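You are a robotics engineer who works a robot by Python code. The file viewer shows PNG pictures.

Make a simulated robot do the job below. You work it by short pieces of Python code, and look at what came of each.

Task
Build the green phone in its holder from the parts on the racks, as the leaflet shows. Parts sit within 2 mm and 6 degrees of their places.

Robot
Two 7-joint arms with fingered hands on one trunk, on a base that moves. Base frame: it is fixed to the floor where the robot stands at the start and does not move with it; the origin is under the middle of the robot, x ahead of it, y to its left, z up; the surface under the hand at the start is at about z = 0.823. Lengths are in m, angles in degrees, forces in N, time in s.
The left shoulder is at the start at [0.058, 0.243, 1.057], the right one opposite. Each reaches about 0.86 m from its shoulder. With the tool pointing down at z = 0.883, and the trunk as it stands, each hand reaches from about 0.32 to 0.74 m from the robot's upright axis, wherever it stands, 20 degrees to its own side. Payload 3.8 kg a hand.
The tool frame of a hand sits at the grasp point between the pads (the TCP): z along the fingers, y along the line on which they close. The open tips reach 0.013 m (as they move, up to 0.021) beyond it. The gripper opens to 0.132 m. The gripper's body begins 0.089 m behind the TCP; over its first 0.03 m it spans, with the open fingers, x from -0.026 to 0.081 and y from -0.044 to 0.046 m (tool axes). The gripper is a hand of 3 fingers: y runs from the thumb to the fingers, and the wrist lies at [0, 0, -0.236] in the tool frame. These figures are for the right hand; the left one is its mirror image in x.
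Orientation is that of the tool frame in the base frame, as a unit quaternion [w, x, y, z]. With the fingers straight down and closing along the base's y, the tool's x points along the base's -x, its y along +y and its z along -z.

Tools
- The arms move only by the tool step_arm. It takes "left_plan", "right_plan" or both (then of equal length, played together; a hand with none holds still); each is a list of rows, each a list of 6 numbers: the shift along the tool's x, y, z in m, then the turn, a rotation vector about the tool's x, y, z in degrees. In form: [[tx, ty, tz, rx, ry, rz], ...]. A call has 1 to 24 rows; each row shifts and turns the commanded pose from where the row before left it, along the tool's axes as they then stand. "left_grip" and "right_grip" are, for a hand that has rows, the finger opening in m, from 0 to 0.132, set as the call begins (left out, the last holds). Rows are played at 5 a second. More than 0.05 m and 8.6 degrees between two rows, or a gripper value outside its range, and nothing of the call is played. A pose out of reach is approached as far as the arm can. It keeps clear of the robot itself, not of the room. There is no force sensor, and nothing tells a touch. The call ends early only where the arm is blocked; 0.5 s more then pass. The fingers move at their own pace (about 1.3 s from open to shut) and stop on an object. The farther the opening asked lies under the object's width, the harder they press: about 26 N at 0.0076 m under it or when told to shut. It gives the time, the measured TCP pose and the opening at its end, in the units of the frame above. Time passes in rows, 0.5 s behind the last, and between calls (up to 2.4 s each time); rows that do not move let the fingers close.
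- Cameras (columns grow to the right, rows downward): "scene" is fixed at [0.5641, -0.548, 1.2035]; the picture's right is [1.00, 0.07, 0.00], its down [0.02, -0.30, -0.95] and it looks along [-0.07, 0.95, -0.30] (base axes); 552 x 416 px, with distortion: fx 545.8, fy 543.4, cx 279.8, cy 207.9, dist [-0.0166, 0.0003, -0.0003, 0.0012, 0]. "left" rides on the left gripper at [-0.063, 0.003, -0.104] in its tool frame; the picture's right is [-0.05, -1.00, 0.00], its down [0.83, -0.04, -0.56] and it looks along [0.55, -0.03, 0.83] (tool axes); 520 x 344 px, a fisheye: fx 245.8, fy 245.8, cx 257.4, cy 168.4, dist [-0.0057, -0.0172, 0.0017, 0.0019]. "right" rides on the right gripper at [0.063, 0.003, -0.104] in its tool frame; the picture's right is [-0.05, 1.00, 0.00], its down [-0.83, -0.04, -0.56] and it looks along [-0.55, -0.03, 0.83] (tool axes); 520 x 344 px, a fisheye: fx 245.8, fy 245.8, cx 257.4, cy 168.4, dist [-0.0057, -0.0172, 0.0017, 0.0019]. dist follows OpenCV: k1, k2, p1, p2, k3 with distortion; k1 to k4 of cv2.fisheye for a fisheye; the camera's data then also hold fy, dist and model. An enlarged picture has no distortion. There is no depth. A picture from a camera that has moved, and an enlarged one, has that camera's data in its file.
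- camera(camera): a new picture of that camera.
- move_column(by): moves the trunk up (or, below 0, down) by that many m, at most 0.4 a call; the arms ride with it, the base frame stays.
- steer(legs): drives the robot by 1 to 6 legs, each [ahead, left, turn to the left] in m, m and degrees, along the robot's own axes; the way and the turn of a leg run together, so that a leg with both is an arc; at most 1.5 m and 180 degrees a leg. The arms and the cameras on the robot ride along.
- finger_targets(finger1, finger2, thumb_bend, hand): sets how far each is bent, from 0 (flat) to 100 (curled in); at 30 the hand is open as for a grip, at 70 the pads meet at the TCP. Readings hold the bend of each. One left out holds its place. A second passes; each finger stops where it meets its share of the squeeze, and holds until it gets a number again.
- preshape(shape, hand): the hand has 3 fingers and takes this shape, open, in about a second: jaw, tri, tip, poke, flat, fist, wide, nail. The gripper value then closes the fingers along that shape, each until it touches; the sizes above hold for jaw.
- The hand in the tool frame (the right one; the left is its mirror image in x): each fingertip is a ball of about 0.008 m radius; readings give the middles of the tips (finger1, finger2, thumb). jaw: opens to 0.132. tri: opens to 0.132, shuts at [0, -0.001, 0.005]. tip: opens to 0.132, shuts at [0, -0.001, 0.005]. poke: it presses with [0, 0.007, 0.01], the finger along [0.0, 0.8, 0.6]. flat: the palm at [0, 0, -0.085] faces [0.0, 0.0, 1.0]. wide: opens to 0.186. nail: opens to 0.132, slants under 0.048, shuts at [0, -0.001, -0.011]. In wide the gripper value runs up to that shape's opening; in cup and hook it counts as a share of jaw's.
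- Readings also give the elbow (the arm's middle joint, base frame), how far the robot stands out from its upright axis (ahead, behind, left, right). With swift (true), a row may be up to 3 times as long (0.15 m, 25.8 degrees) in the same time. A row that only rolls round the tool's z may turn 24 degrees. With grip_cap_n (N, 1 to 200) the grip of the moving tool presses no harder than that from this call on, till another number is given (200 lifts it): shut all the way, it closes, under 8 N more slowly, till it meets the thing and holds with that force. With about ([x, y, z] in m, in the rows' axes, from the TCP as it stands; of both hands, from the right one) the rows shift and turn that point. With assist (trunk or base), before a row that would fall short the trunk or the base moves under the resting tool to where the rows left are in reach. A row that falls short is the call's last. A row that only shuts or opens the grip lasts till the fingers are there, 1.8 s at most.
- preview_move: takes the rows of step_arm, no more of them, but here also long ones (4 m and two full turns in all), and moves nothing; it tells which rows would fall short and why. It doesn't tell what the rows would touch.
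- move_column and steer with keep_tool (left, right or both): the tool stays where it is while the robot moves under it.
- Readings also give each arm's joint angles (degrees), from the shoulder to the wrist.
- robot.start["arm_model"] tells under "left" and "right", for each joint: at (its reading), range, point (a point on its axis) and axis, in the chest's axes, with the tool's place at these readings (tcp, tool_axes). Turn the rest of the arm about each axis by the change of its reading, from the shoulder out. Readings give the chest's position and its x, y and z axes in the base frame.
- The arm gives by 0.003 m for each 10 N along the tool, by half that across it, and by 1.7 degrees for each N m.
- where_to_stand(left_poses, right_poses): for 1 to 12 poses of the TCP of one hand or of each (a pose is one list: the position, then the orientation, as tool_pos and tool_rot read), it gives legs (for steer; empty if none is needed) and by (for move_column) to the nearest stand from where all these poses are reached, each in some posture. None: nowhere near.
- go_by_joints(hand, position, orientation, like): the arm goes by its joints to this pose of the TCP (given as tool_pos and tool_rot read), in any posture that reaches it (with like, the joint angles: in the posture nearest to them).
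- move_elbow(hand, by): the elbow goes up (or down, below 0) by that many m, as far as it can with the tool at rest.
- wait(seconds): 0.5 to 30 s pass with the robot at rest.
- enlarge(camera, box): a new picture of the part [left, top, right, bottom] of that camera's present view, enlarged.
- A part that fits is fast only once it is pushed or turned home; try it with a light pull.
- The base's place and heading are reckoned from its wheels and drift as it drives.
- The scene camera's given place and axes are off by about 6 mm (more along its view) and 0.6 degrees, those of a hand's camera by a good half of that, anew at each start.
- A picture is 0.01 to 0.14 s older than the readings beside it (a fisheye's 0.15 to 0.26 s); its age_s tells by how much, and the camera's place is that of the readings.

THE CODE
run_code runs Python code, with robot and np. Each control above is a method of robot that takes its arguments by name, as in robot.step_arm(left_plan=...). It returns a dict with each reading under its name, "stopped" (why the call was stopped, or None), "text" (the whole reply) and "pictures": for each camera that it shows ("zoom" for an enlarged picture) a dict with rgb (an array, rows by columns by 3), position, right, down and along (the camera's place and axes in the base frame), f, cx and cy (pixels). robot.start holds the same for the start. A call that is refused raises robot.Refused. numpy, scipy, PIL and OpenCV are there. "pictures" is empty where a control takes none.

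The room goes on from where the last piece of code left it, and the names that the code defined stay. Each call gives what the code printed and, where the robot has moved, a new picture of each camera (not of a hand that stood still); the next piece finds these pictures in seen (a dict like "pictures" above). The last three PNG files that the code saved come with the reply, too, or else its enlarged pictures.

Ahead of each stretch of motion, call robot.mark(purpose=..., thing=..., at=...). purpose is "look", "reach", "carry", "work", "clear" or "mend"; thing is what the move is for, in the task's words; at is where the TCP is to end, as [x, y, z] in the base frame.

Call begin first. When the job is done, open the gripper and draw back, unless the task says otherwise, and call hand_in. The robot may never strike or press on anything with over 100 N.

Request:
begin()

```text
The code runs in /workdir/runs/start0.
t: 0.0
left_tool_pos: [0.318, 0.3973, 1.0362]
left_tool_rot: [0.0, 0.001, 1.0, 0.001]
left_width: 0.132
left_shape: jaw
left_bend: [30.0, 30.0, 30.0]
left_fingertips: [[-0.0117, 0.0743, 0.0054], [0.0118, 0.0744, 0.0056], [-0.0003, -0.0748, 0.0035]]
left_joint angles: [-12.6, 101.3, 76.5, 117.6, -61.5, 115.2, -48.2]
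left_elbow: [0.1066, 0.553, 1.1351]
right_tool_pos: [0.3715, 0.015, 1.0841]
right_tool_rot: [0.0, 0.0, 1.0, 0.0]
right_width: 0.1317
right_shape: jaw
right_bend: [30.0, 30.0, 30.0]
right_fingertips: [[0.0121, 0.0744, 0.0054], [-0.0119, 0.0743, 0.0057], [-0.001, -0.0754, 0.0042]]
right_joint angles: [131.6, 36.7, -49.6, 99.1, 113.4, -115.2, 10.9]
right_elbow: [0.3943, -0.2495, 1.1825]
trunk travel left (down, up): [-0.365, 0.117]
robot x, y, heading: [-0.0022, -0.0017, 0.2]
stands out: [0.461, 0.28, 0.624, 0.315]
chest position: [0.0436, 0.0004, 1.0644]
chest axes: [[0.8848, 0.0, -0.466], [0.0, 1.0, 0.0], [0.466, 0.0, 0.8848]]
at 0 s; pictures: scene, right, left
```

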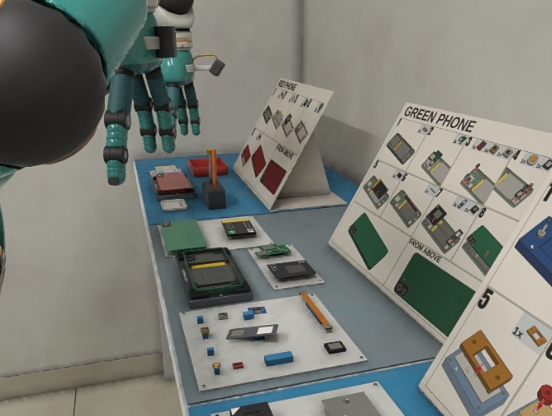

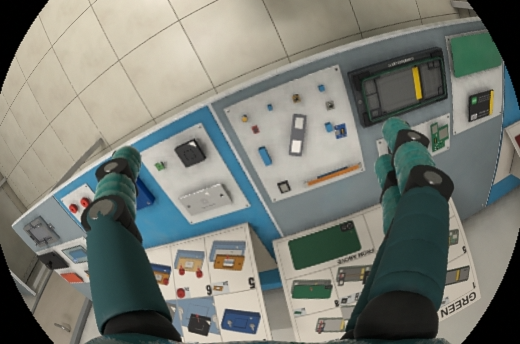

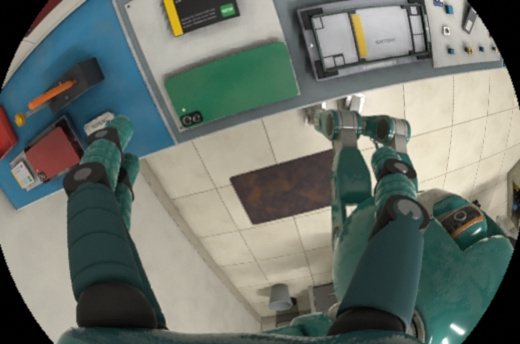

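```python
import pprint
print({k:(v if k not in('pictures','arm_model','text') else None) for k,v in robot.start.items()})
pprint.pprint(robot.start['arm_model'])
for k,v in robot.start['pictures'].items():
    print(k,{a:b for a,b in v.items() if a!='rgb'})
r=robot.enlarge(camera='scene',box=[325,95,552,345])
print(r['text'])
print({a:(b if a!='rgb' else b.shape) for a,b in r['pictures']['zoom'].items()})
```

```text
{'stopped': None, 'text': None, 't': 0.0, 'left_tool_pos': [0.318, 0.3973, 1.0362], 'left_tool_rot': [0.0, 0.001, 1.0, 0.001], 'left_width': 0.132, 'left_shape': 'jaw', 'left_bend': [30.0, 30.0, 30.0], 'left_fingertips': [[-0.0117, 0.0743, 0.0054], [0.0118, 0.0744, 0.0056], [-0.0003, -0.0748, 0.0035]], 'left_joint angles': [-12.6, 101.3, 76.5, 117.6, -61.5, 115.2, -48.2], 'left_elbow': [0.1066, 0.553, 1.1351], 'right_tool_pos': [0.3715, 0.015, 1.0841], 'right_tool_rot': [0.0, 0.0, 1.0, 0.0], 'right_width': 0.1317, 'right_shape': 'jaw', 'right_bend': [30.0, 30.0, 30.0], 'right_fingertips': [[0.0121, 0.0744, 0.0054], [-0.0119, 0.0743, 0.0057], [-0.001, -0.0754, 0.0042]], 'right_joint angles': [131.6, 36.7, -49.6, 99.1, 113.4, -115.2, 10.9], 'right_elbow': [0.3943, -0.2495, 1.1825], 'trunk travel left (down, up)': [-0.365, 0.117], 'robot x, y, heading': [-0.0022, -0.0017, 0.2], 'stands out': [0.461, 0.28, 0.624, 0.315], 'chest position': [0.0436, 0.0004, 1.0644], 'chest axes': [[0.8848, 0.0, -0.466], [0.0, 1.0, 0.0], [0.466, 0.0, 0.8848]], 'pictures': None, 'arm_model': None}
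{'left': {'at': [-12.57, 101.26, 76.47, 117.59, -61.55, 115.16, -48.24],
          'axis': [[0.0, -0.9553, -0.2955],
                   [0.976, 0.0643, -0.2079],
                   [0.0225, -0.98, -0.1977],
                   [0.8983, 0.1066, -0.4262],
                   [-0.3993, 0.6028, -0.6908],
                   [0.5892, 0.746, 0.3105],
                   [-0.4661, -0.0001, 0.8847]],
          'point': [[0.02, 0.1739, 0.0],
                    [0.0156, 0.2428, 0.0005],
                    [0.0134, 0.3375, 0.0196],
                    [0.0213, 0.5537, 0.0903],
                    [0.0648, 0.5197, 0.1734],
                    [0.1456, 0.3977, 0.3132],
                    [0.1712, 0.3977, 0.2645]],
          'range': [[-66.0, 170.0],
                    [-23.0, 147.0],
                    [-147.0, 147.0],
                    [2.0, 144.0],
                    [-164.0, 164.0],
                    [-115.0, 115.0],
                    [-172.0, 172.0]],
          'slides': [False, False, False, False, False, False, False],
          'tcp': [0.2557, 0.3978, 0.1041],
          'tool_axes': [[-0.8847, -0.0001, -0.4661],
                        [-0.0002, 1.0, 0.0],
                        [0.4661, 0.0001, -0.8847]]},
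 'right': {'at': [131.6, 36.65, -49.56, 99.15, 113.42, -115.17, 10.93],
           'axis': [[0.0, -0.9553, 0.2955],
                    [0.6639, -0.221, -0.7144],
                    [0.7051, -0.1333, 0.6964],
                    [-0.6669, -0.4585, 0.5874],
                    [-0.35, 0.8887, 0.2962],
                    [0.8687, 0.1896, 0.4576],
                    [0.4661, -0.0001, -0.8847]],
           'point': [[0.02, -0.1739, 0.0],
                     [0.0353, -0.2329, 0.0324],
                     [0.1035, -0.2458, 0.0998],
                     [0.2555, -0.2499, 0.2691],
                     [0.2416, -0.165, 0.3196],
                     [0.1708, 0.0148, 0.3796],
                     [0.1964, 0.0148, 0.3309]],
           'range': [[-66.0, 170.0],
                     [-23.0, 147.0],
                     [-147.0, 147.0],
                     [2.0, 144.0],
                     [-164.0, 164.0],
                     [-115.0, 115.0],
                     [-172.0, 172.0]],
           'slides': [False, False, False, False, False, False, False],
           'tcp': [0.2809, 0.0148, 0.1705],
           'tool_axes': [[-0.8847, 0.0001, -0.4661],
                         [0.0001, 1.0, 0.0],
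                         [0.4661, -0.0001, -0.8847]]}}
scene {'position': array([ 0.5641, -0.548 ,  1.2035]), 'right': array([0.9973, 0.0741, 0.    ]), 'down': array([ 0.0223, -0.3004, -0.9536]), 'along': array([-0.0706,  0.9509, -0.3012]), 'f': 545.8, 'cx': 279.8, 'cy': 207.9, 'fy': 543.4, 'dist': array([-0.0166,  0.0003, -0.0003,  0.0012,  0.    ]), 'model': 'radial', 'age_s': 0.049}
right {'position': array([0.3084, 0.0185, 1.1885]), 'right': array([ 0.0519,  0.9986, -0.0012]), 'down': array([ 0.8301, -0.0425,  0.556 ]), 'along': array([ 0.5553, -0.0299, -0.8312]), 'f': 245.8, 'cx': 257.4, 'cy': 168.4, 'fy': 245.8, 'dist': array([-0.0057, -0.0172,  0.0017,  0.0019]), 'model': 'fisheye', 'age_s': 0.203}
left {'position': array([0.3814, 0.4027, 1.1404]), 'right': array([ 5.240e-02, -9.986e-01, -8.000e-04]), 'down': array([-0.8297, -0.044 ,  0.5564]), 'along': array([-0.5557, -0.0285, -0.831 ]), 'f': 245.8, 'cx': 257.4, 'cy': 168.4, 'fy': 245.8, 'dist': array([-0.0057, -0.0172,  0.0017,  0.0019]), 'model': 'fisheye', 'age_s': 0.188}
1.65 times; it has an f, cx and cy of its own
{'position': array([ 0.5641, -0.548 ,  1.2035]), 'right': array([0.9973, 0.0741, 0.    ]), 'down': array([ 0.0223, -0.3004, -0.9536]), 'along': array([-0.0706,  0.9509, -0.3012]), 'f': 903.2, 'cx': 80.5, 'cy': 188.1, 'age_s': 0.049, 'rgb': (417, 552, 3)}
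at 0 s; pictures: 002_zoom.png
```

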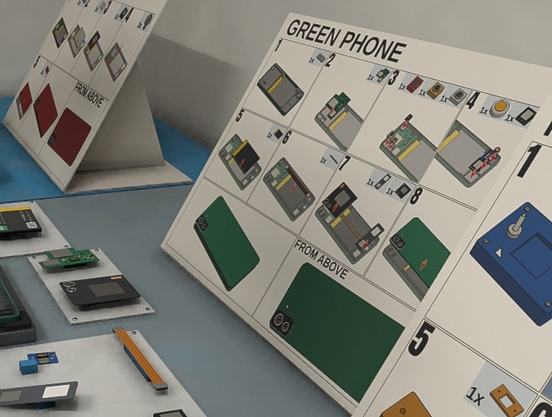

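```python
from PIL import Image
import cv2, os
def save(img,name):
    Image.fromarray(np.asarray(img).astype(np.uint8)).save(name)
def zoom(cam,box,name=None,scale=1):
    r=robot.enlarge(camera=cam,box=list(box))
    p=r['pictures']['zoom']
    if name:
        im=p['rgb']
        if scale!=1: im=cv2.resize(im,None,fx=scale,fy=scale,interpolation=cv2.INTER_CUBIC)
        save(im,name)
    return p
zoom('scene',[375,110,467,180],'a.png',2)
zoom('scene',[445,125,552,215],'b.png',2)
zoom('scene',[355,160,447,230],'c.png',2)
```

```text
at 0 s; pictures: a.png, b.png, c.png
```

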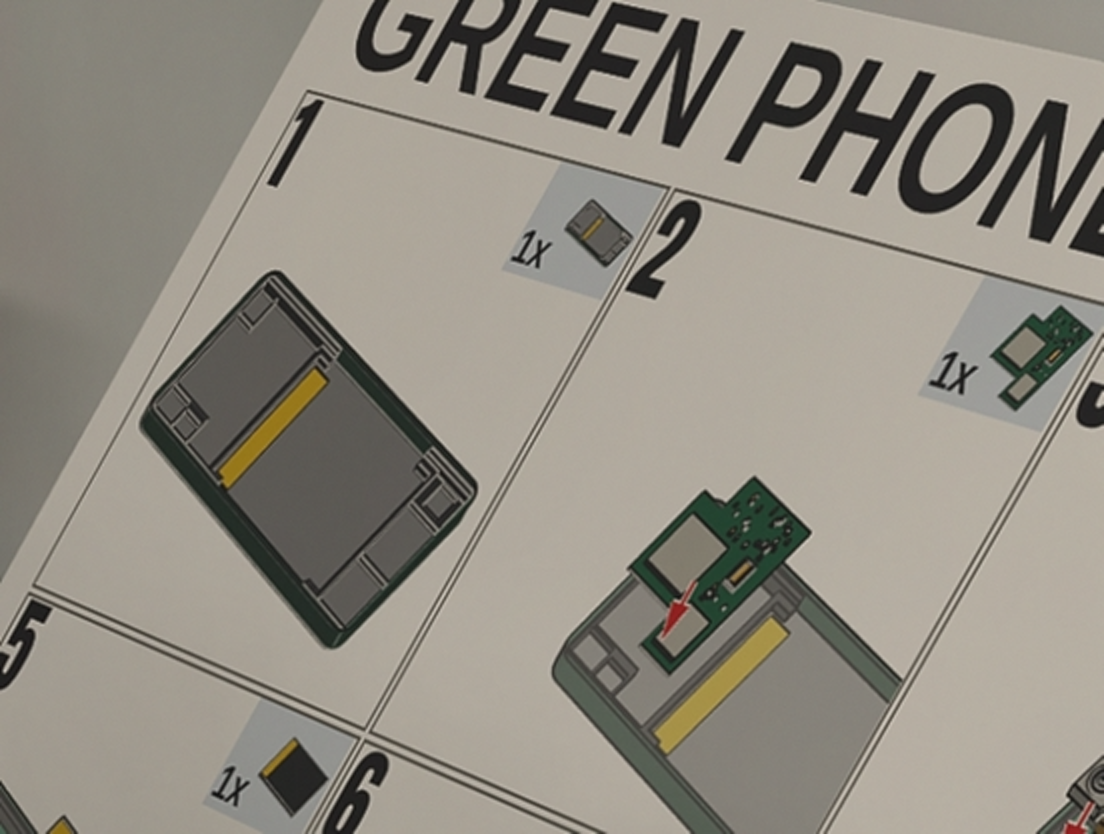

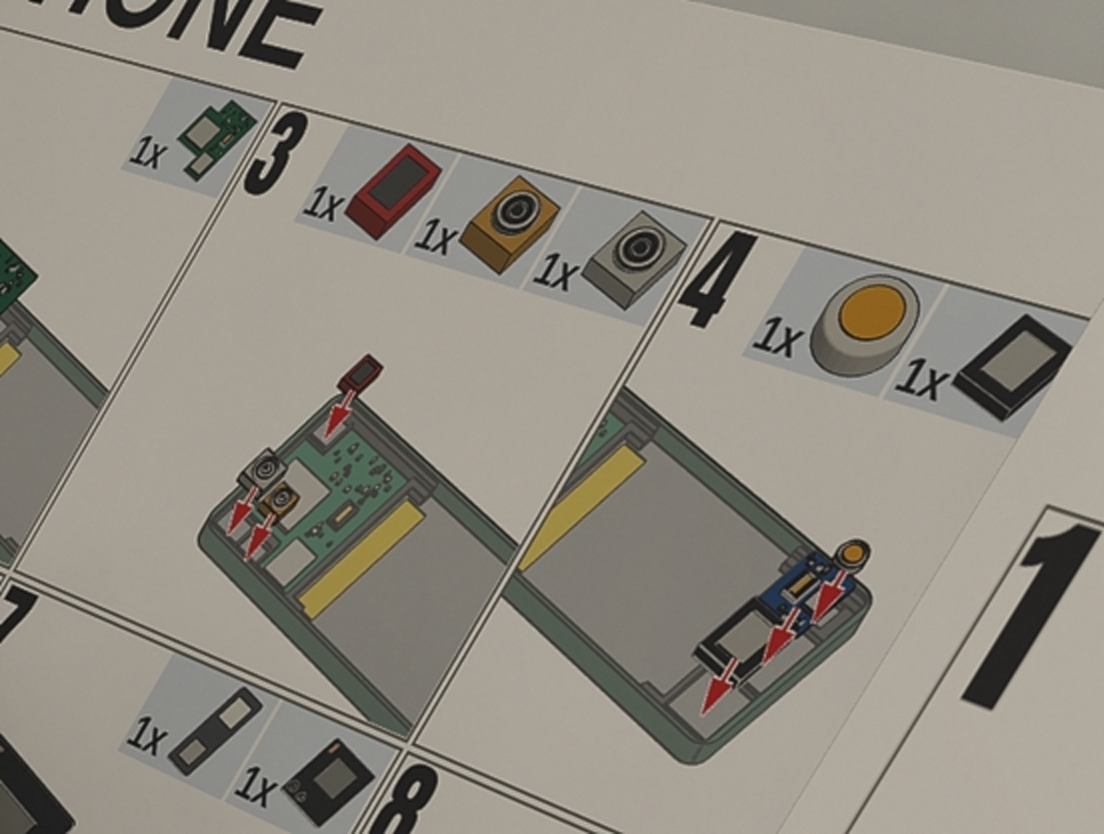

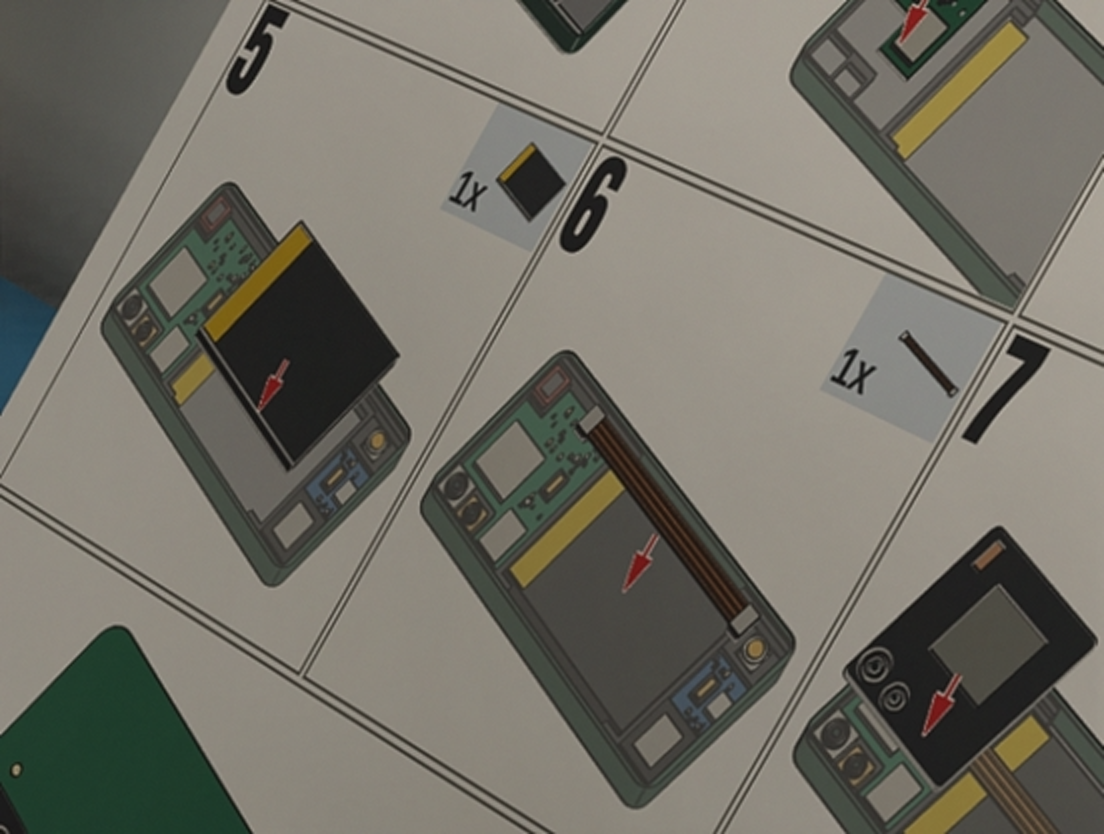

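```python
zoom('scene',[415,180,507,260],'a.png',2)
zoom('scene',[450,195,542,285],'b.png',2)
zoom('scene',[335,205,495,345],'c.png',2)
```

```text
at 0 s; pictures: a.png, b.png, c.png
```

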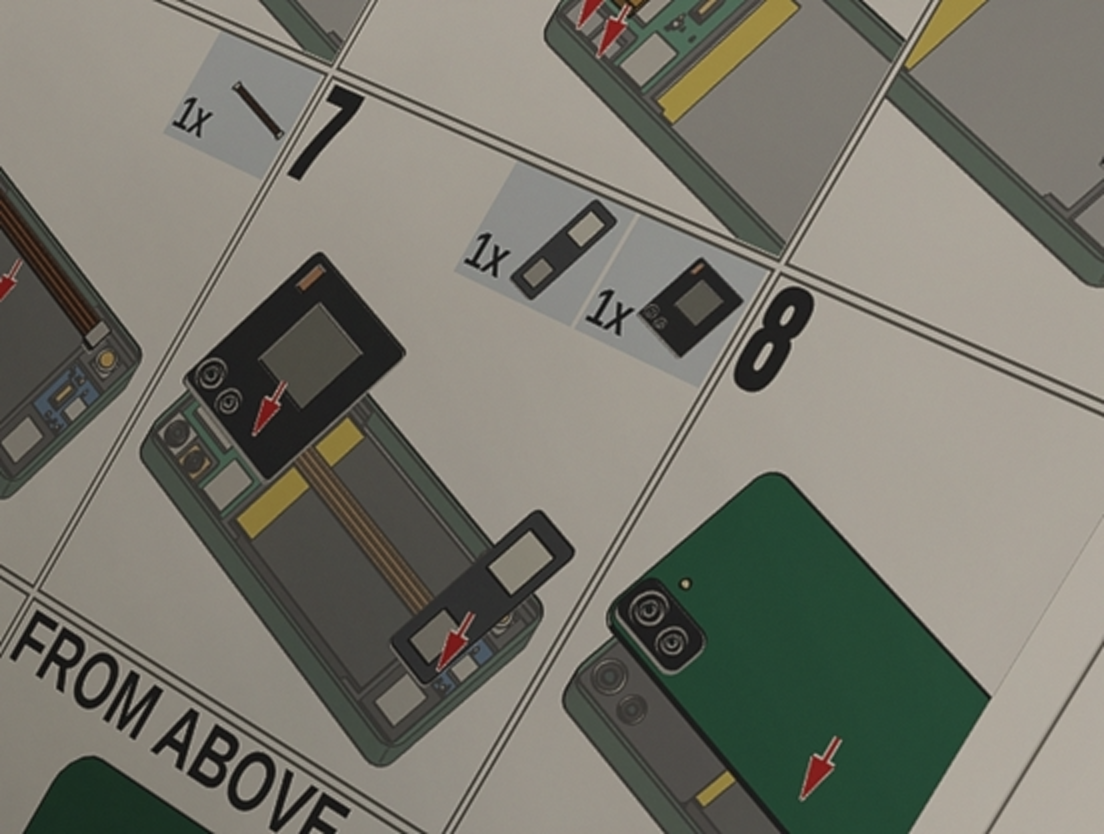

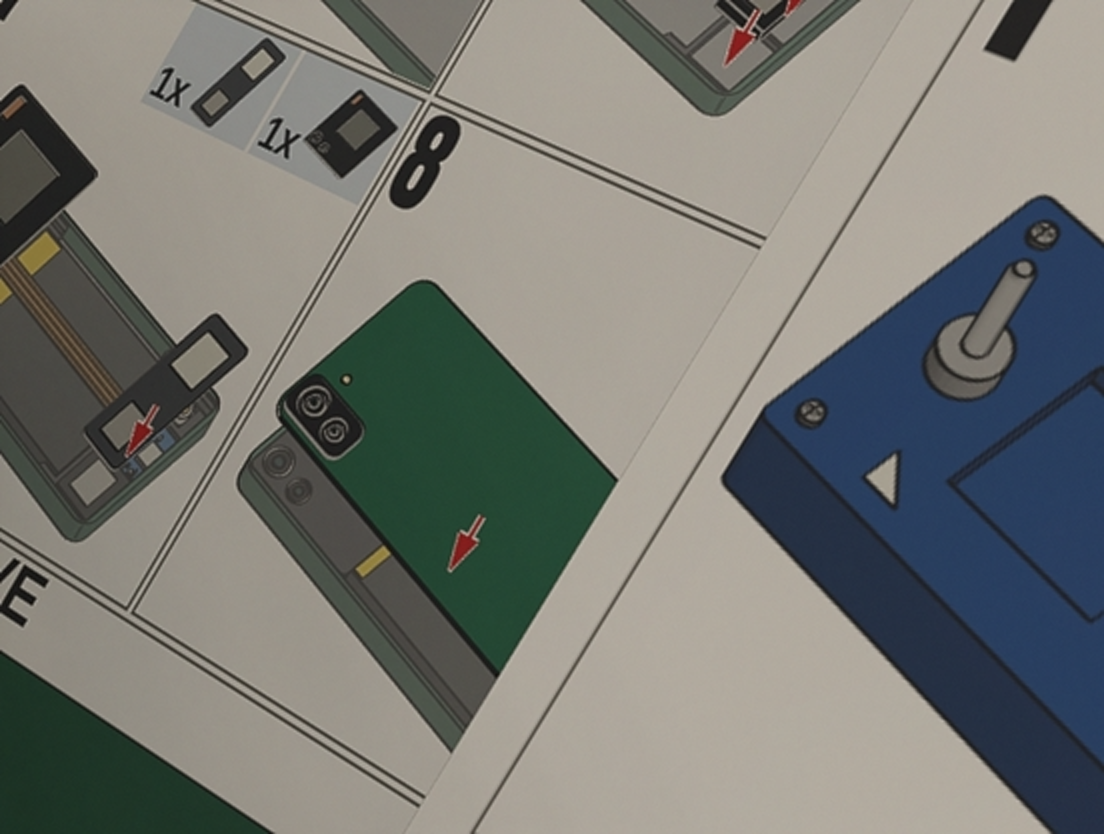

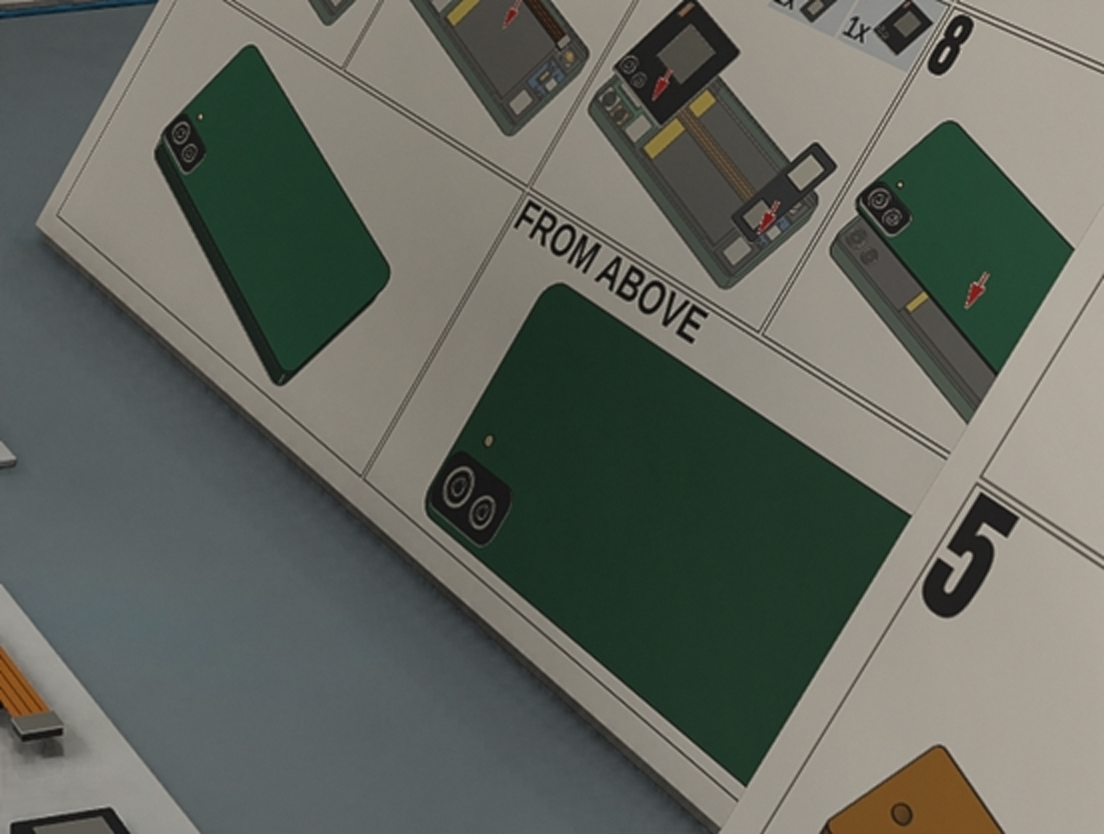

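```python
zoom('scene',[170,285,380,400],'a.png',2)
zoom('scene',[165,235,275,315],'b.png',2)
zoom('scene',[150,205,335,295],'c.png',2)
```

```text
at 0 s; pictures: a.png, b.png, c.png
```

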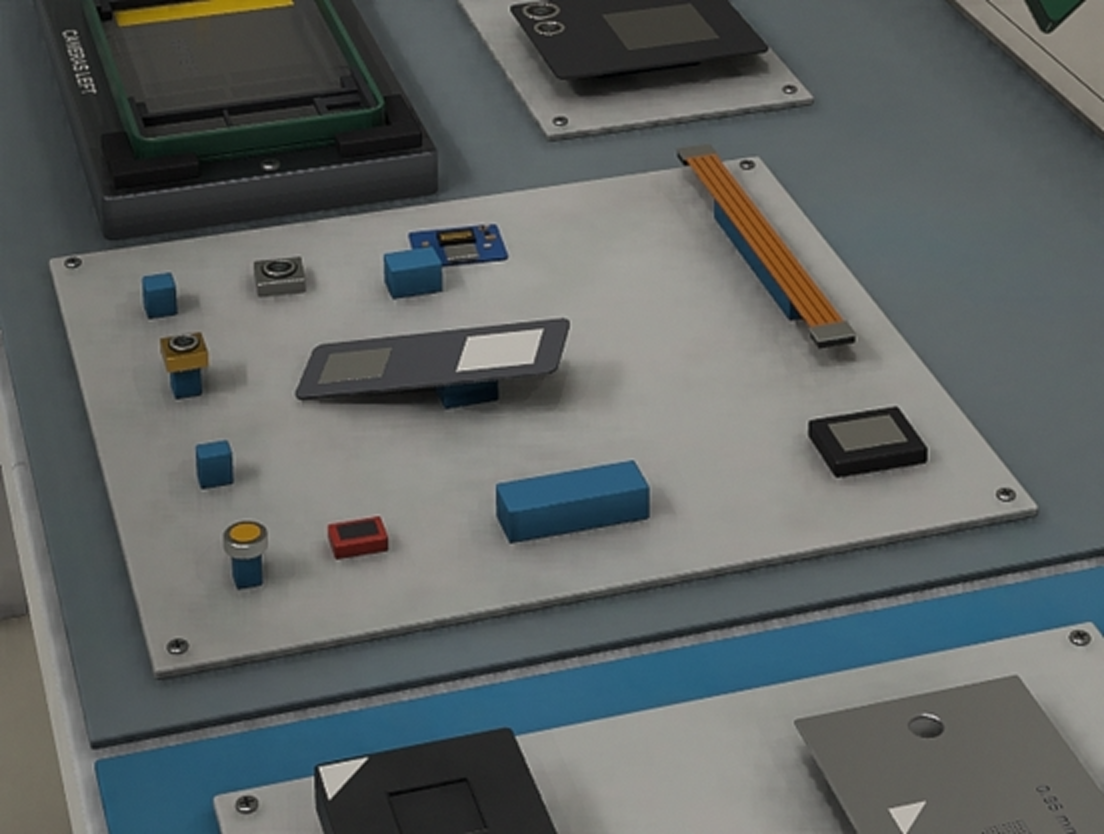

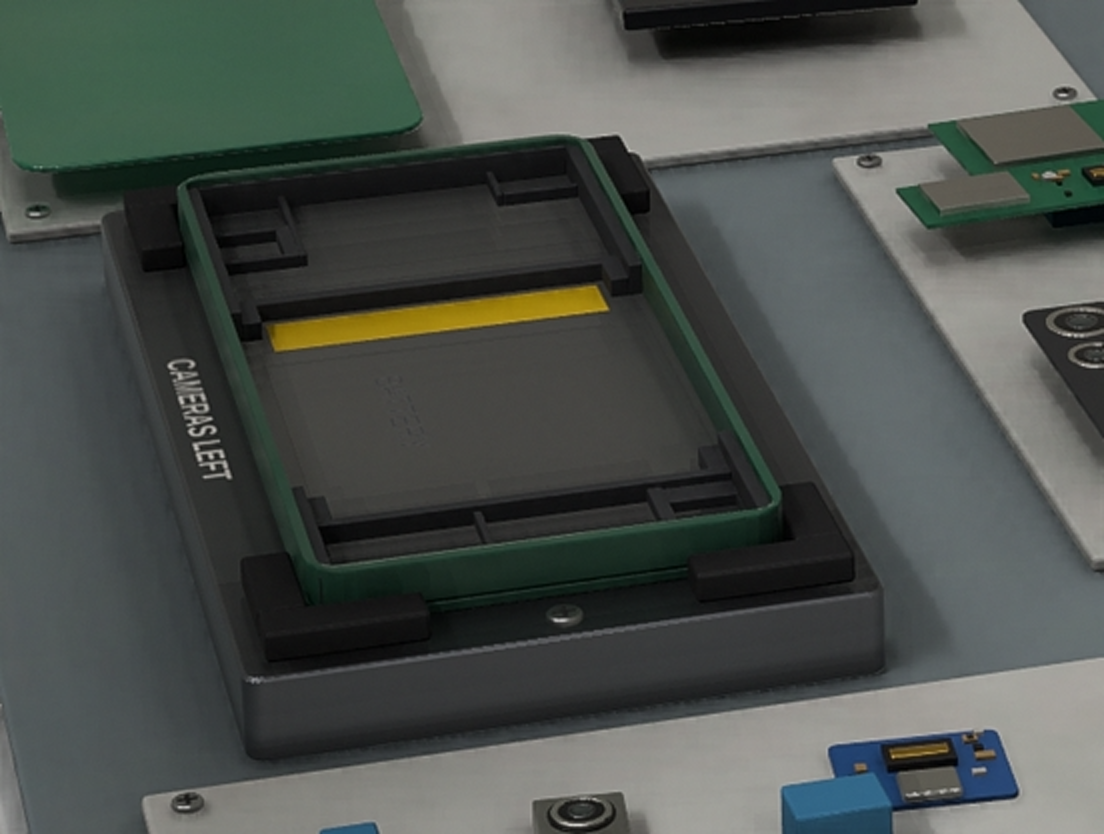

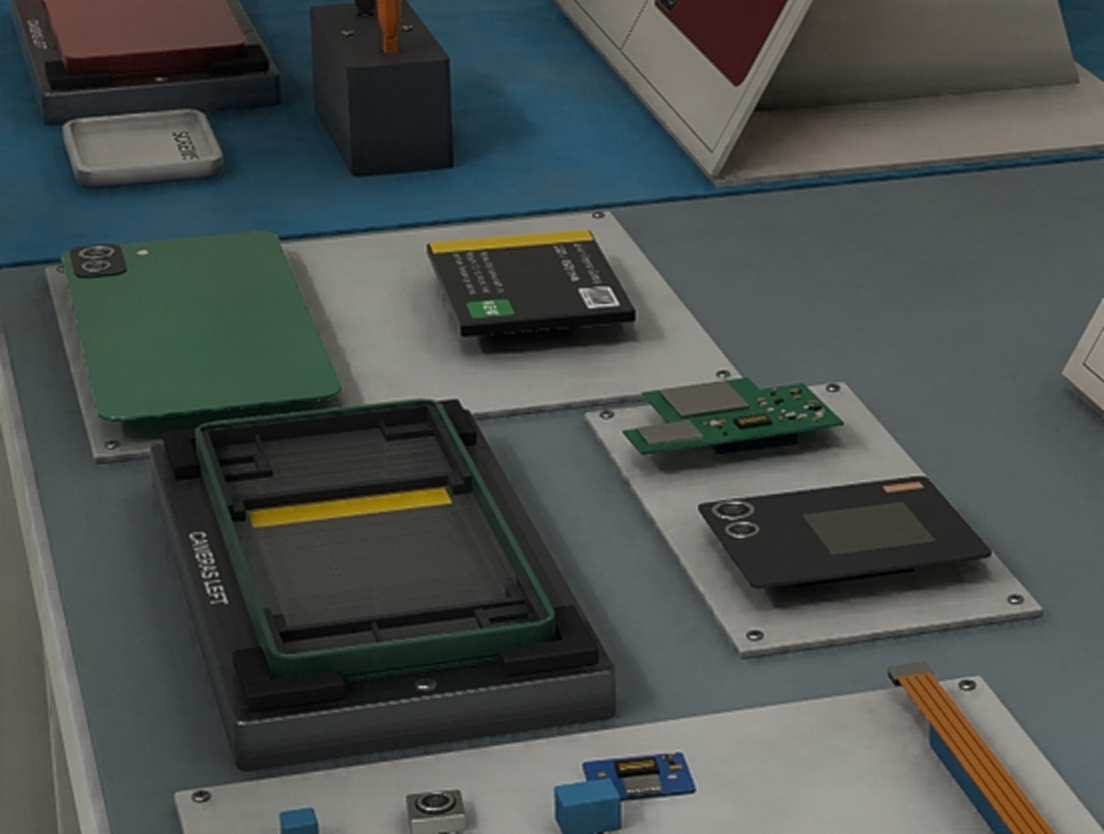

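```python
zoom('right',[220,55,370,205],'a.png',2)
zoom('right',[345,35,460,130],'b.png',2)
zoom('right',[400,20,520,170],'c.png',2)
```

```text
at 0 s; pictures: a.png, b.png, c.png
```

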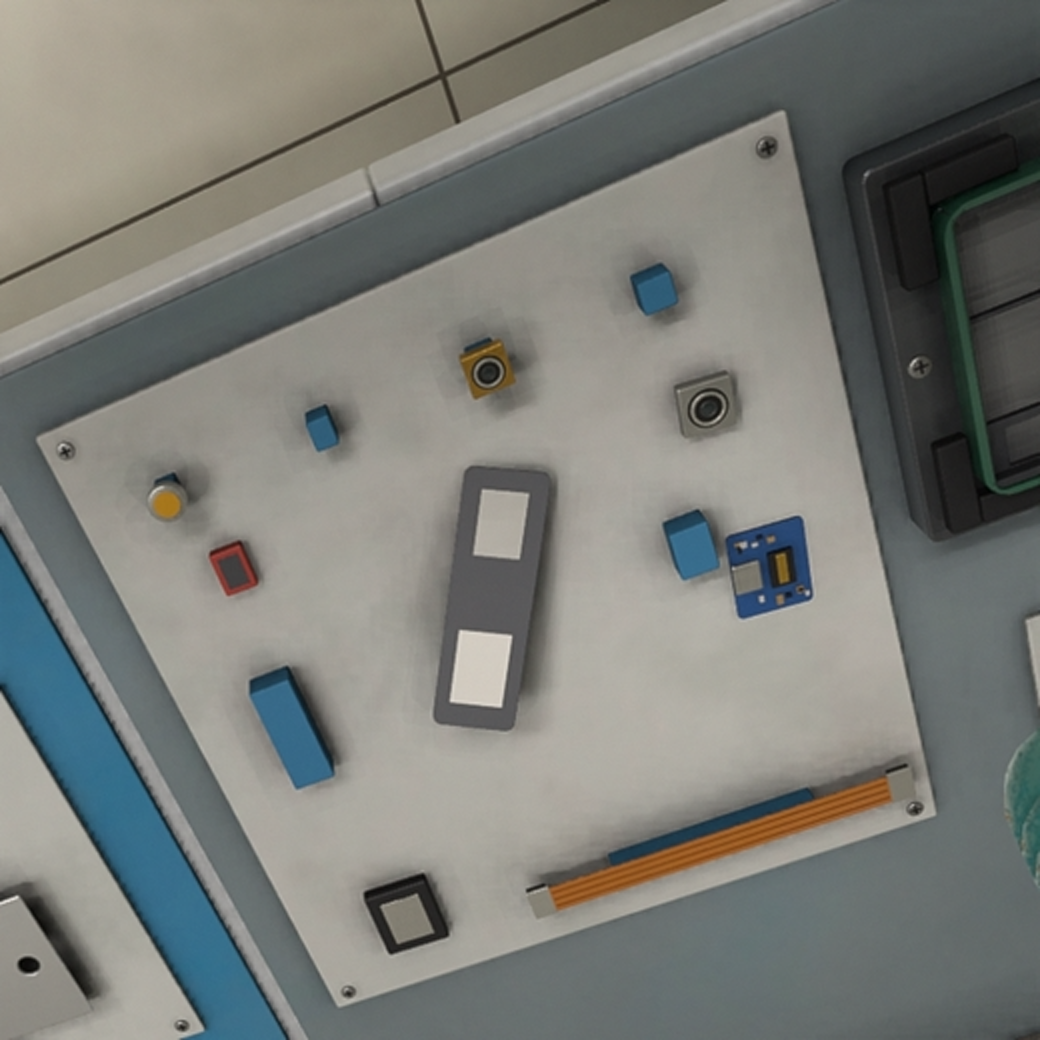

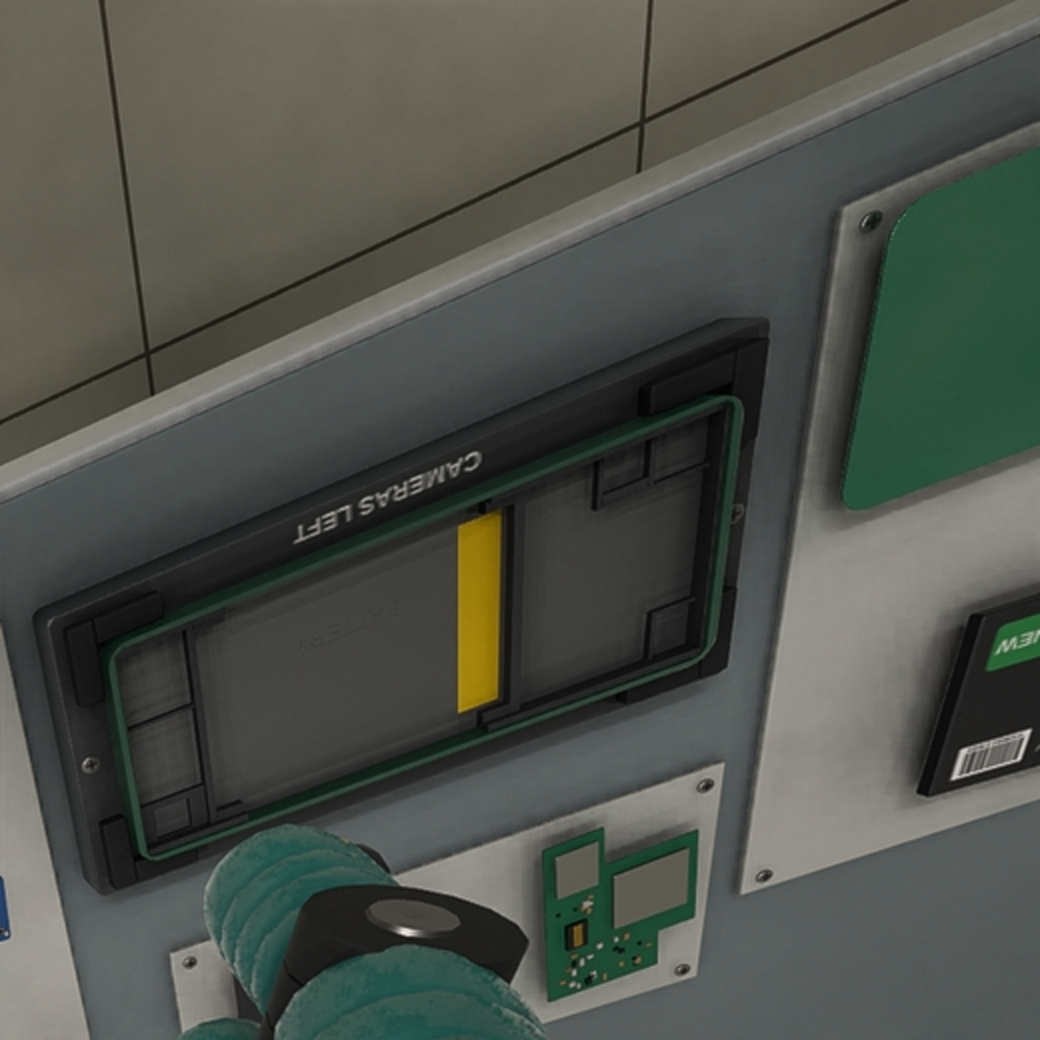

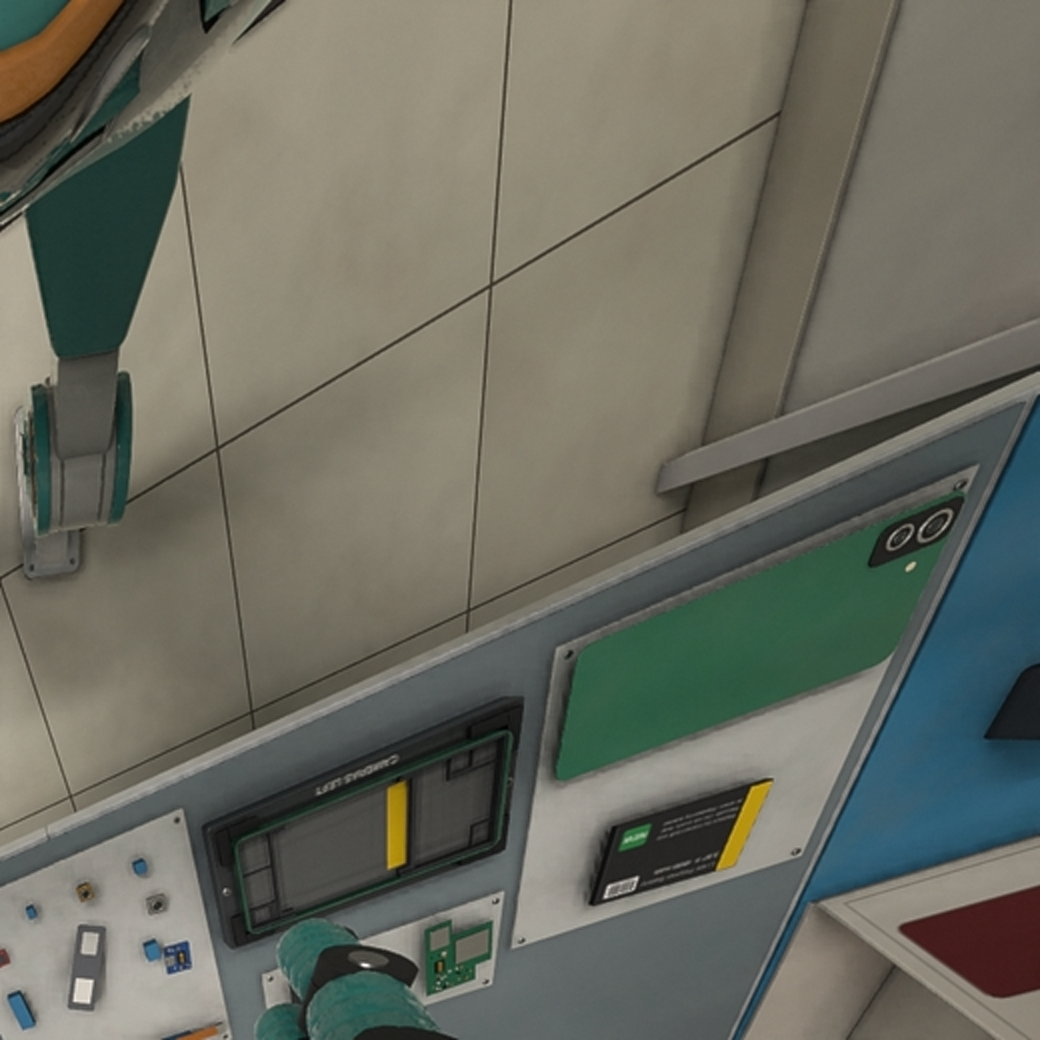

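```python
zoom('left',[295,0,440,100],'a.png',2)
zoom('left',[150,0,310,140],'b.png',2)
zoom('right',[275,200,420,344],'c.png',2)
```

```text
at 0 s; pictures: a.png, b.png, c.png
```

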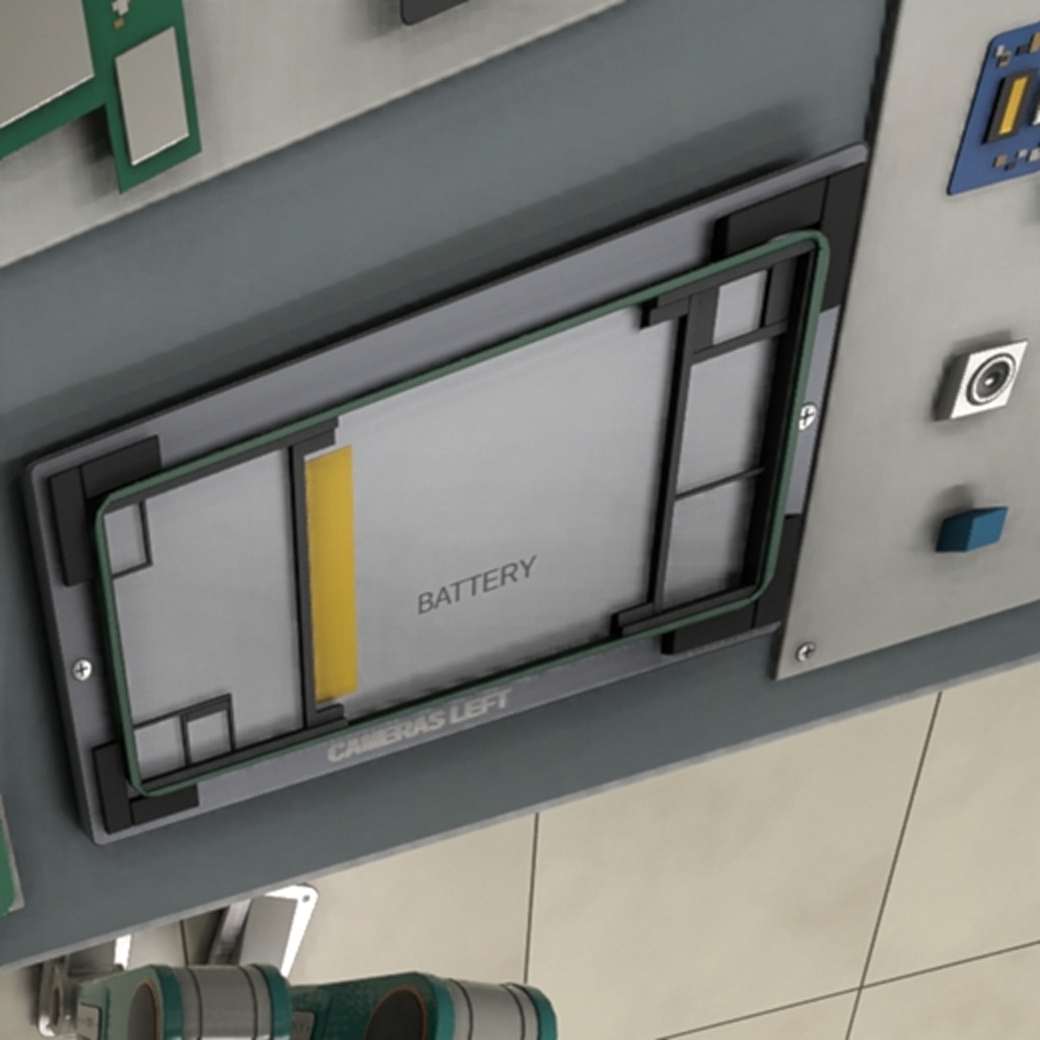

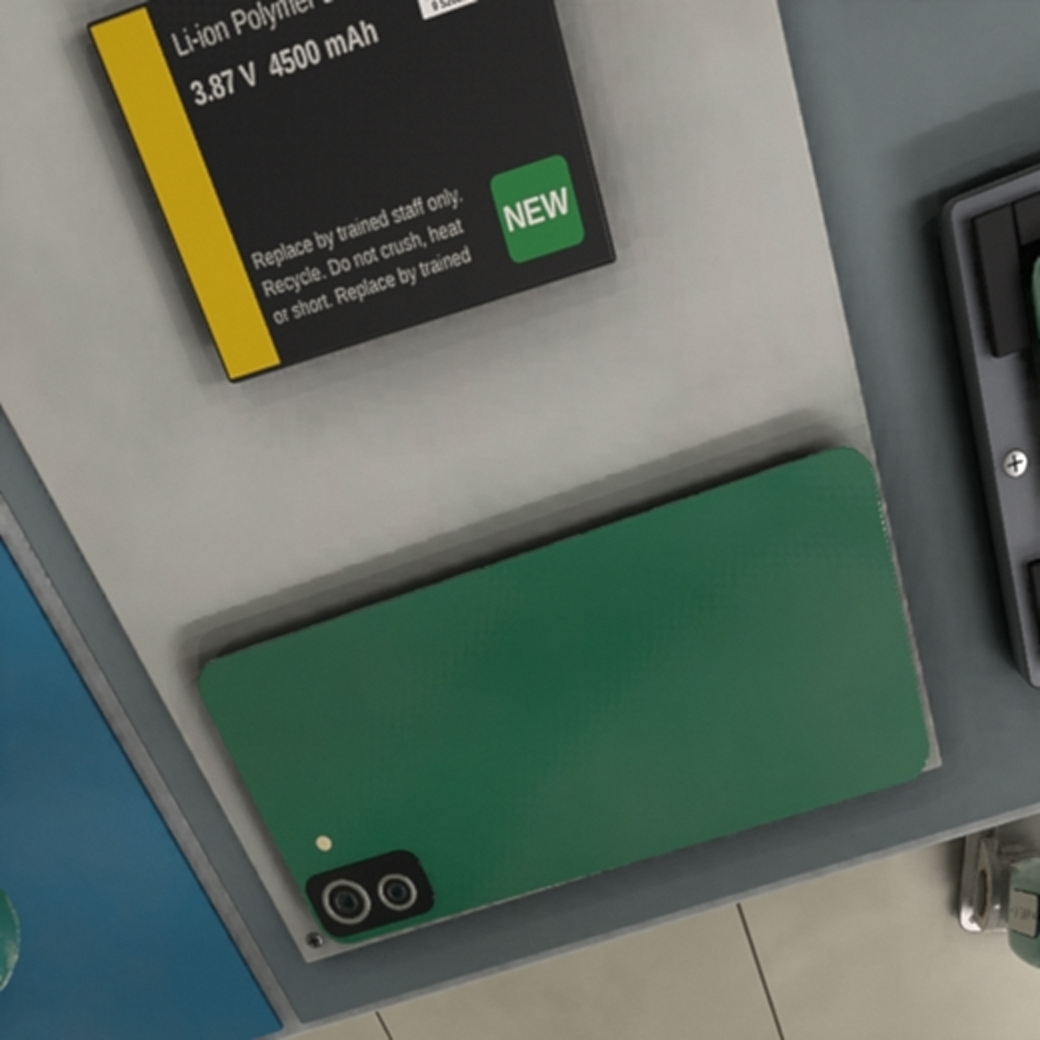

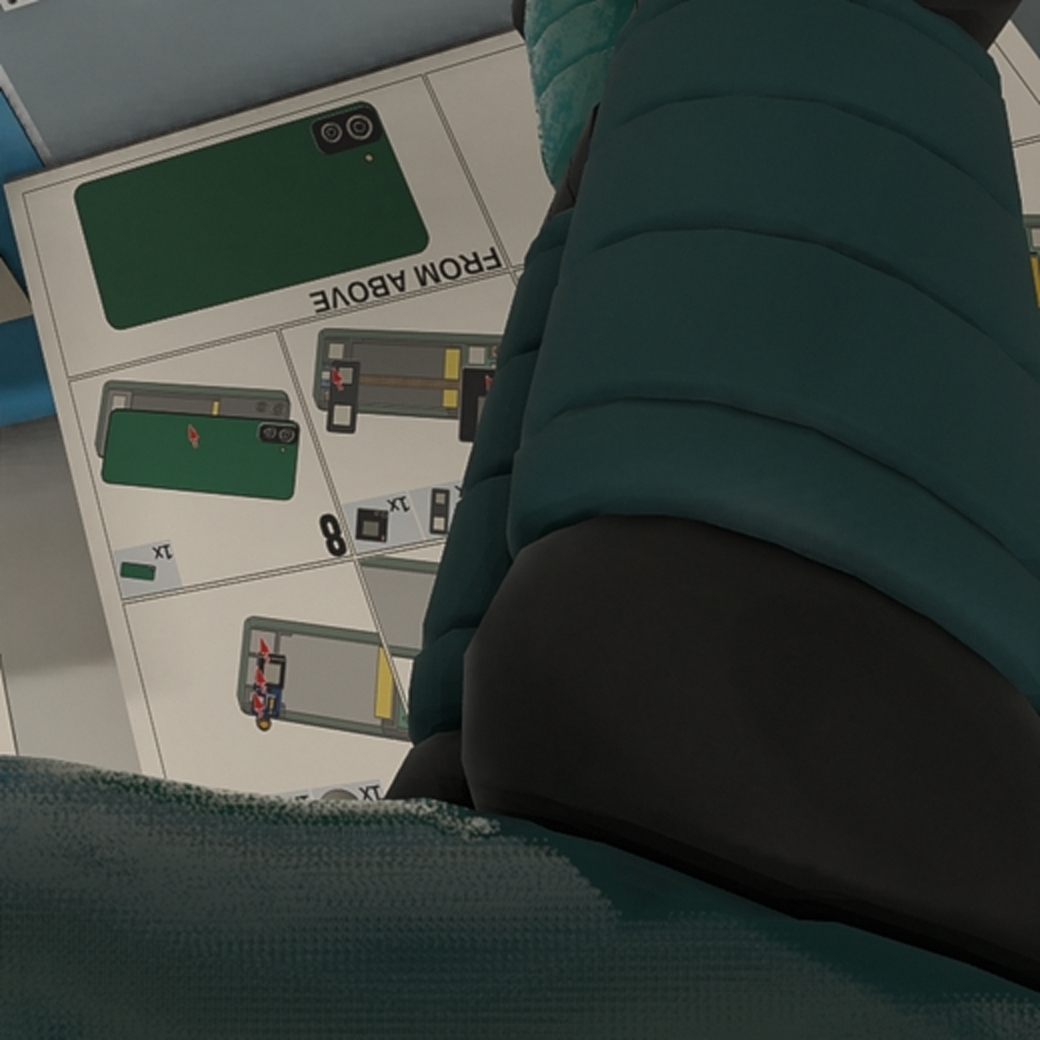

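```python
from scipy.spatial.transform import Rotation as Rot
from scipy.optimize import least_squares
np.set_printoptions(precision=4,suppress=True,linewidth=150)
def camR(p):
    R=np.array([p['right'],p['down'],p['along']],float)
    U,S,Vt=np.linalg.svd(R); return U@Vt
def project(p,X):
    X=np.asarray(X,float); sh=X.shape[:-1]; X=X.reshape(-1,3)
    c=(X-p['position'])@camR(p).T
    m=p.get('model')
    if m=='fisheye':
        r=np.hypot(c[:,0],c[:,1])+1e-12; th=np.arctan2(r,c[:,2]); k=p['dist']
        td=th*(1+k[0]*th**2+k[1]*th**4+k[2]*th**6+k[3]*th**8)
        x=c[:,0]/r*td; y=c[:,1]/r*td
    else:
        x=c[:,0]/c[:,2]; y=c[:,1]/c[:,2]
        if m=='radial':
            k1,k2,p1,p2,k3=p['dist']; r2=x*x+y*y; d=1+k1*r2+k2*r2**2+k3*r2**3
            x,y=x*d+2*p1*x*y+p2*(r2+2*x*x), y*d+p1*(r2+2*y*y)+2*p2*x*y
    return np.stack([p['f']*x+p['cx'],p.get('fy',p['f'])*y+p['cy']],-1).reshape(sh+(2,))
def ray(p,uv):
    assert p.get('model') is None
    d=np.array([(uv[0]-p['cx'])/p['f'],(uv[1]-p['cy'])/p.get('fy',p['f']),1.0])@camR(p)
    return np.array(p['position'],float),d/np.linalg.norm(d)
def hit(p,uv,z):
    o,d=ray(p,uv); return o+d*(z-o[2])/d[2]
S0=robot.start['pictures']
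p=zoom('right',[220,55,370,205]); print({a:(b if a!='rgb' else b.shape) for a,b in p.items()})
pts=[(65,450),(767,147),(915,808),(348,992)]
for q in pts: print(hit(p,((q[0]-.5)/2,(q[1]-.5)/2),0.826))
p=zoom('scene',[170,285,380,400]); print({a:(b if a!='rgb' else b.shape) for a,b in p.items()})
pts=[(177,646),(72,262),(747,164),(1005,494)]
for q in pts: print(hit(p,((q[0]-.5)/2,(q[1]-.5)/2),0.826))
p=zoom('left',[295,0,440,100]); print({a:(b if a!='rgb' else b.shape) for a,b in p.items()})
print(hit(p,(806/2,651/2),0.826))
save(np.zeros((8,8,3)),'a.png')
```

```text
{'position': array([0.3084, 0.0185, 1.1885]), 'right': array([ 0.0519,  0.9986, -0.0012]), 'down': array([ 0.8301, -0.0425,  0.556 ]), 'along': array([ 0.5553, -0.0299, -0.8312]), 'f': 736.9, 'cx': 121.9, 'cy': 400.5, 'age_s': 0.203, 'rgb': (520, 520, 3)}
[ 0.4404 -0.0346  0.826 ]
[0.3773 0.1338 0.826 ]
[0.563 0.204 0.826]
[0.6264 0.0352 0.826 ]
{'position': array([ 0.5641, -0.548 ,  1.2035]), 'right': array([0.9973, 0.0741, 0.    ]), 'down': array([ 0.0223, -0.3004, -0.9536]), 'along': array([-0.0706,  0.9509, -0.3012]), 'f': 1430.3, 'cx': 288.9, 'cy': -146.8, 'age_s': 0.049, 'rgb': (417, 552, 3)}
[ 0.4392 -0.0306  0.826 ]
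[0.3756 0.1348 0.826 ]
[0.5572 0.2071 0.826 ]
[0.6205 0.041  0.826 ]
{'position': array([0.3814, 0.4027, 1.1404]), 'right': array([ 0.0524, -0.9986, -0.0008]), 'down': array([-0.8297, -0.044 ,  0.5564]), 'along': array([-0.5557, -0.0285, -0.831 ]), 'f': 484.9, 'cx': -77.1, 'cy': 604.9, 'age_s': 0.188, 'rgb': (520, 520, 3)}
[0.3744 0.1321 0.826 ]
at 0 s; pictures: a.png
```

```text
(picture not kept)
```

```python
YAW=np.radians(20.6)
ORG=np.array([0.39,0.25,0.0])
def TR():
    c,s=np.cos(YAW),np.sin(YAW); return np.array([[c,-s,0],[s,c,0],[0,0,1.]])
def T2W(p):  # table mm (u,v,z-823) -> world m
    p=np.asarray(p,float)/1000; return p@TR().T+ORG+np.array([0,0,0.823])
def W2T(X):
    return ((np.asarray(X,float)-ORG-np.array([0,0,0.823]))@TR())*1000
CORR={}
def fix(p,cam):
    p=dict(p)
    if cam in CORR:
        rv,dt=CORR[cam]   # in camera axes
        R=camR(p); R2=Rot.from_rotvec(rv).as_matrix()@R
        p['position']=np.array(p['position'])+R.T@dt
        p['right'],p['down'],p['along']=R2
    return p
def rawcam(cam):
    return robot.camera(camera=cam)['pictures'][cam]
def zoom_at(cam,pts_T,raw=None,pad=2):
    raw=raw or rawcam(cam)
    uv=project(fix(raw,cam),T2W(pts_T)); H,W=raw['rgb'].shape[:2]
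    b=[max(0,uv[:,0].min()-pad),max(0,uv[:,1].min()-pad),min(W,uv[:,0].max()+pad),min(H,uv[:,1].max()+pad)]
    b=[int(np.floor(b[0])),int(np.floor(b[1])),int(np.ceil(b[2])),int(np.ceil(b[3]))]
    p=robot.enlarge(camera=cam,box=b)['pictures']['zoom']; p['cam']=cam
    return p
def warp(p,u0,u1,v0,v1,z,s,cam=None):
    cam=cam or p.get('cam')
    us=u1-(np.arange(int(round((u1-u0)*s)))+.5)/s; vs=v1-(np.arange(int(round((v1-v0)*s)))+.5)/s
    V,U=np.meshgrid(vs,us); P=np.stack([U,V,np.full_like(U,z)],-1)
    uv=project(fix(p,cam),T2W(P)).astype(np.float32)
    return cv2.remap(np.ascontiguousarray(p['rgb']),uv[...,0],uv[...,1],cv2.INTER_CUBIC)
def grid(im,u0,u1,v0,v1,s,step=10,gain=1.0,lines=False):
    im=np.clip(im.astype(float)*gain,0,255).astype(np.uint8).copy()
    H,W=im.shape[:2]
    for u in np.arange(np.ceil(u0/step)*step,u1,step):
        y=int(round((u1-u)*s-.5)); cv2.line(im,(0,y),(8,y),(255,255,0),1); cv2.putText(im,'%g'%u,(10,y+4),0,.4,(255,255,0),1)
        for v in np.arange(np.ceil(v0/step)*step,v1,step):
            x=int(round((v1-v)*s-.5)); cv2.circle(im,(x,y),1,(255,0,255),-1)
    for v in np.arange(np.ceil(v0/step)*step,v1,step):
        x=int(round((v1-v)*s-.5)); cv2.line(im,(x,0),(x,8),(255,255,0),1); cv2.putText(im,'%g'%v,(x-10,20),0,.4,(255,255,0),1)
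    return im
def ortho(cam,u0,u1,v0,v1,z,s,name=None,step=10,gain=1.0,p=None):
    if p is None: p=zoom_at(cam,[[u,v,z] for u in (u0,(u0+u1)/2,u1) for v in (v0,(v0+v1)/2,v1)])
    im=warp(p,u0,u1,v0,v1,z,s,cam)
    if name: save(grid(im,u0,u1,v0,v1,s,step,gain),name)
    return p,im
for c,n in zip(['scene','right','left'],'abc'):
    ortho(c,-90,200,-330,300,3,2,n+'.png',step=50)
```

```text
at 0 s; pictures: a.png, b.png, c.png
```

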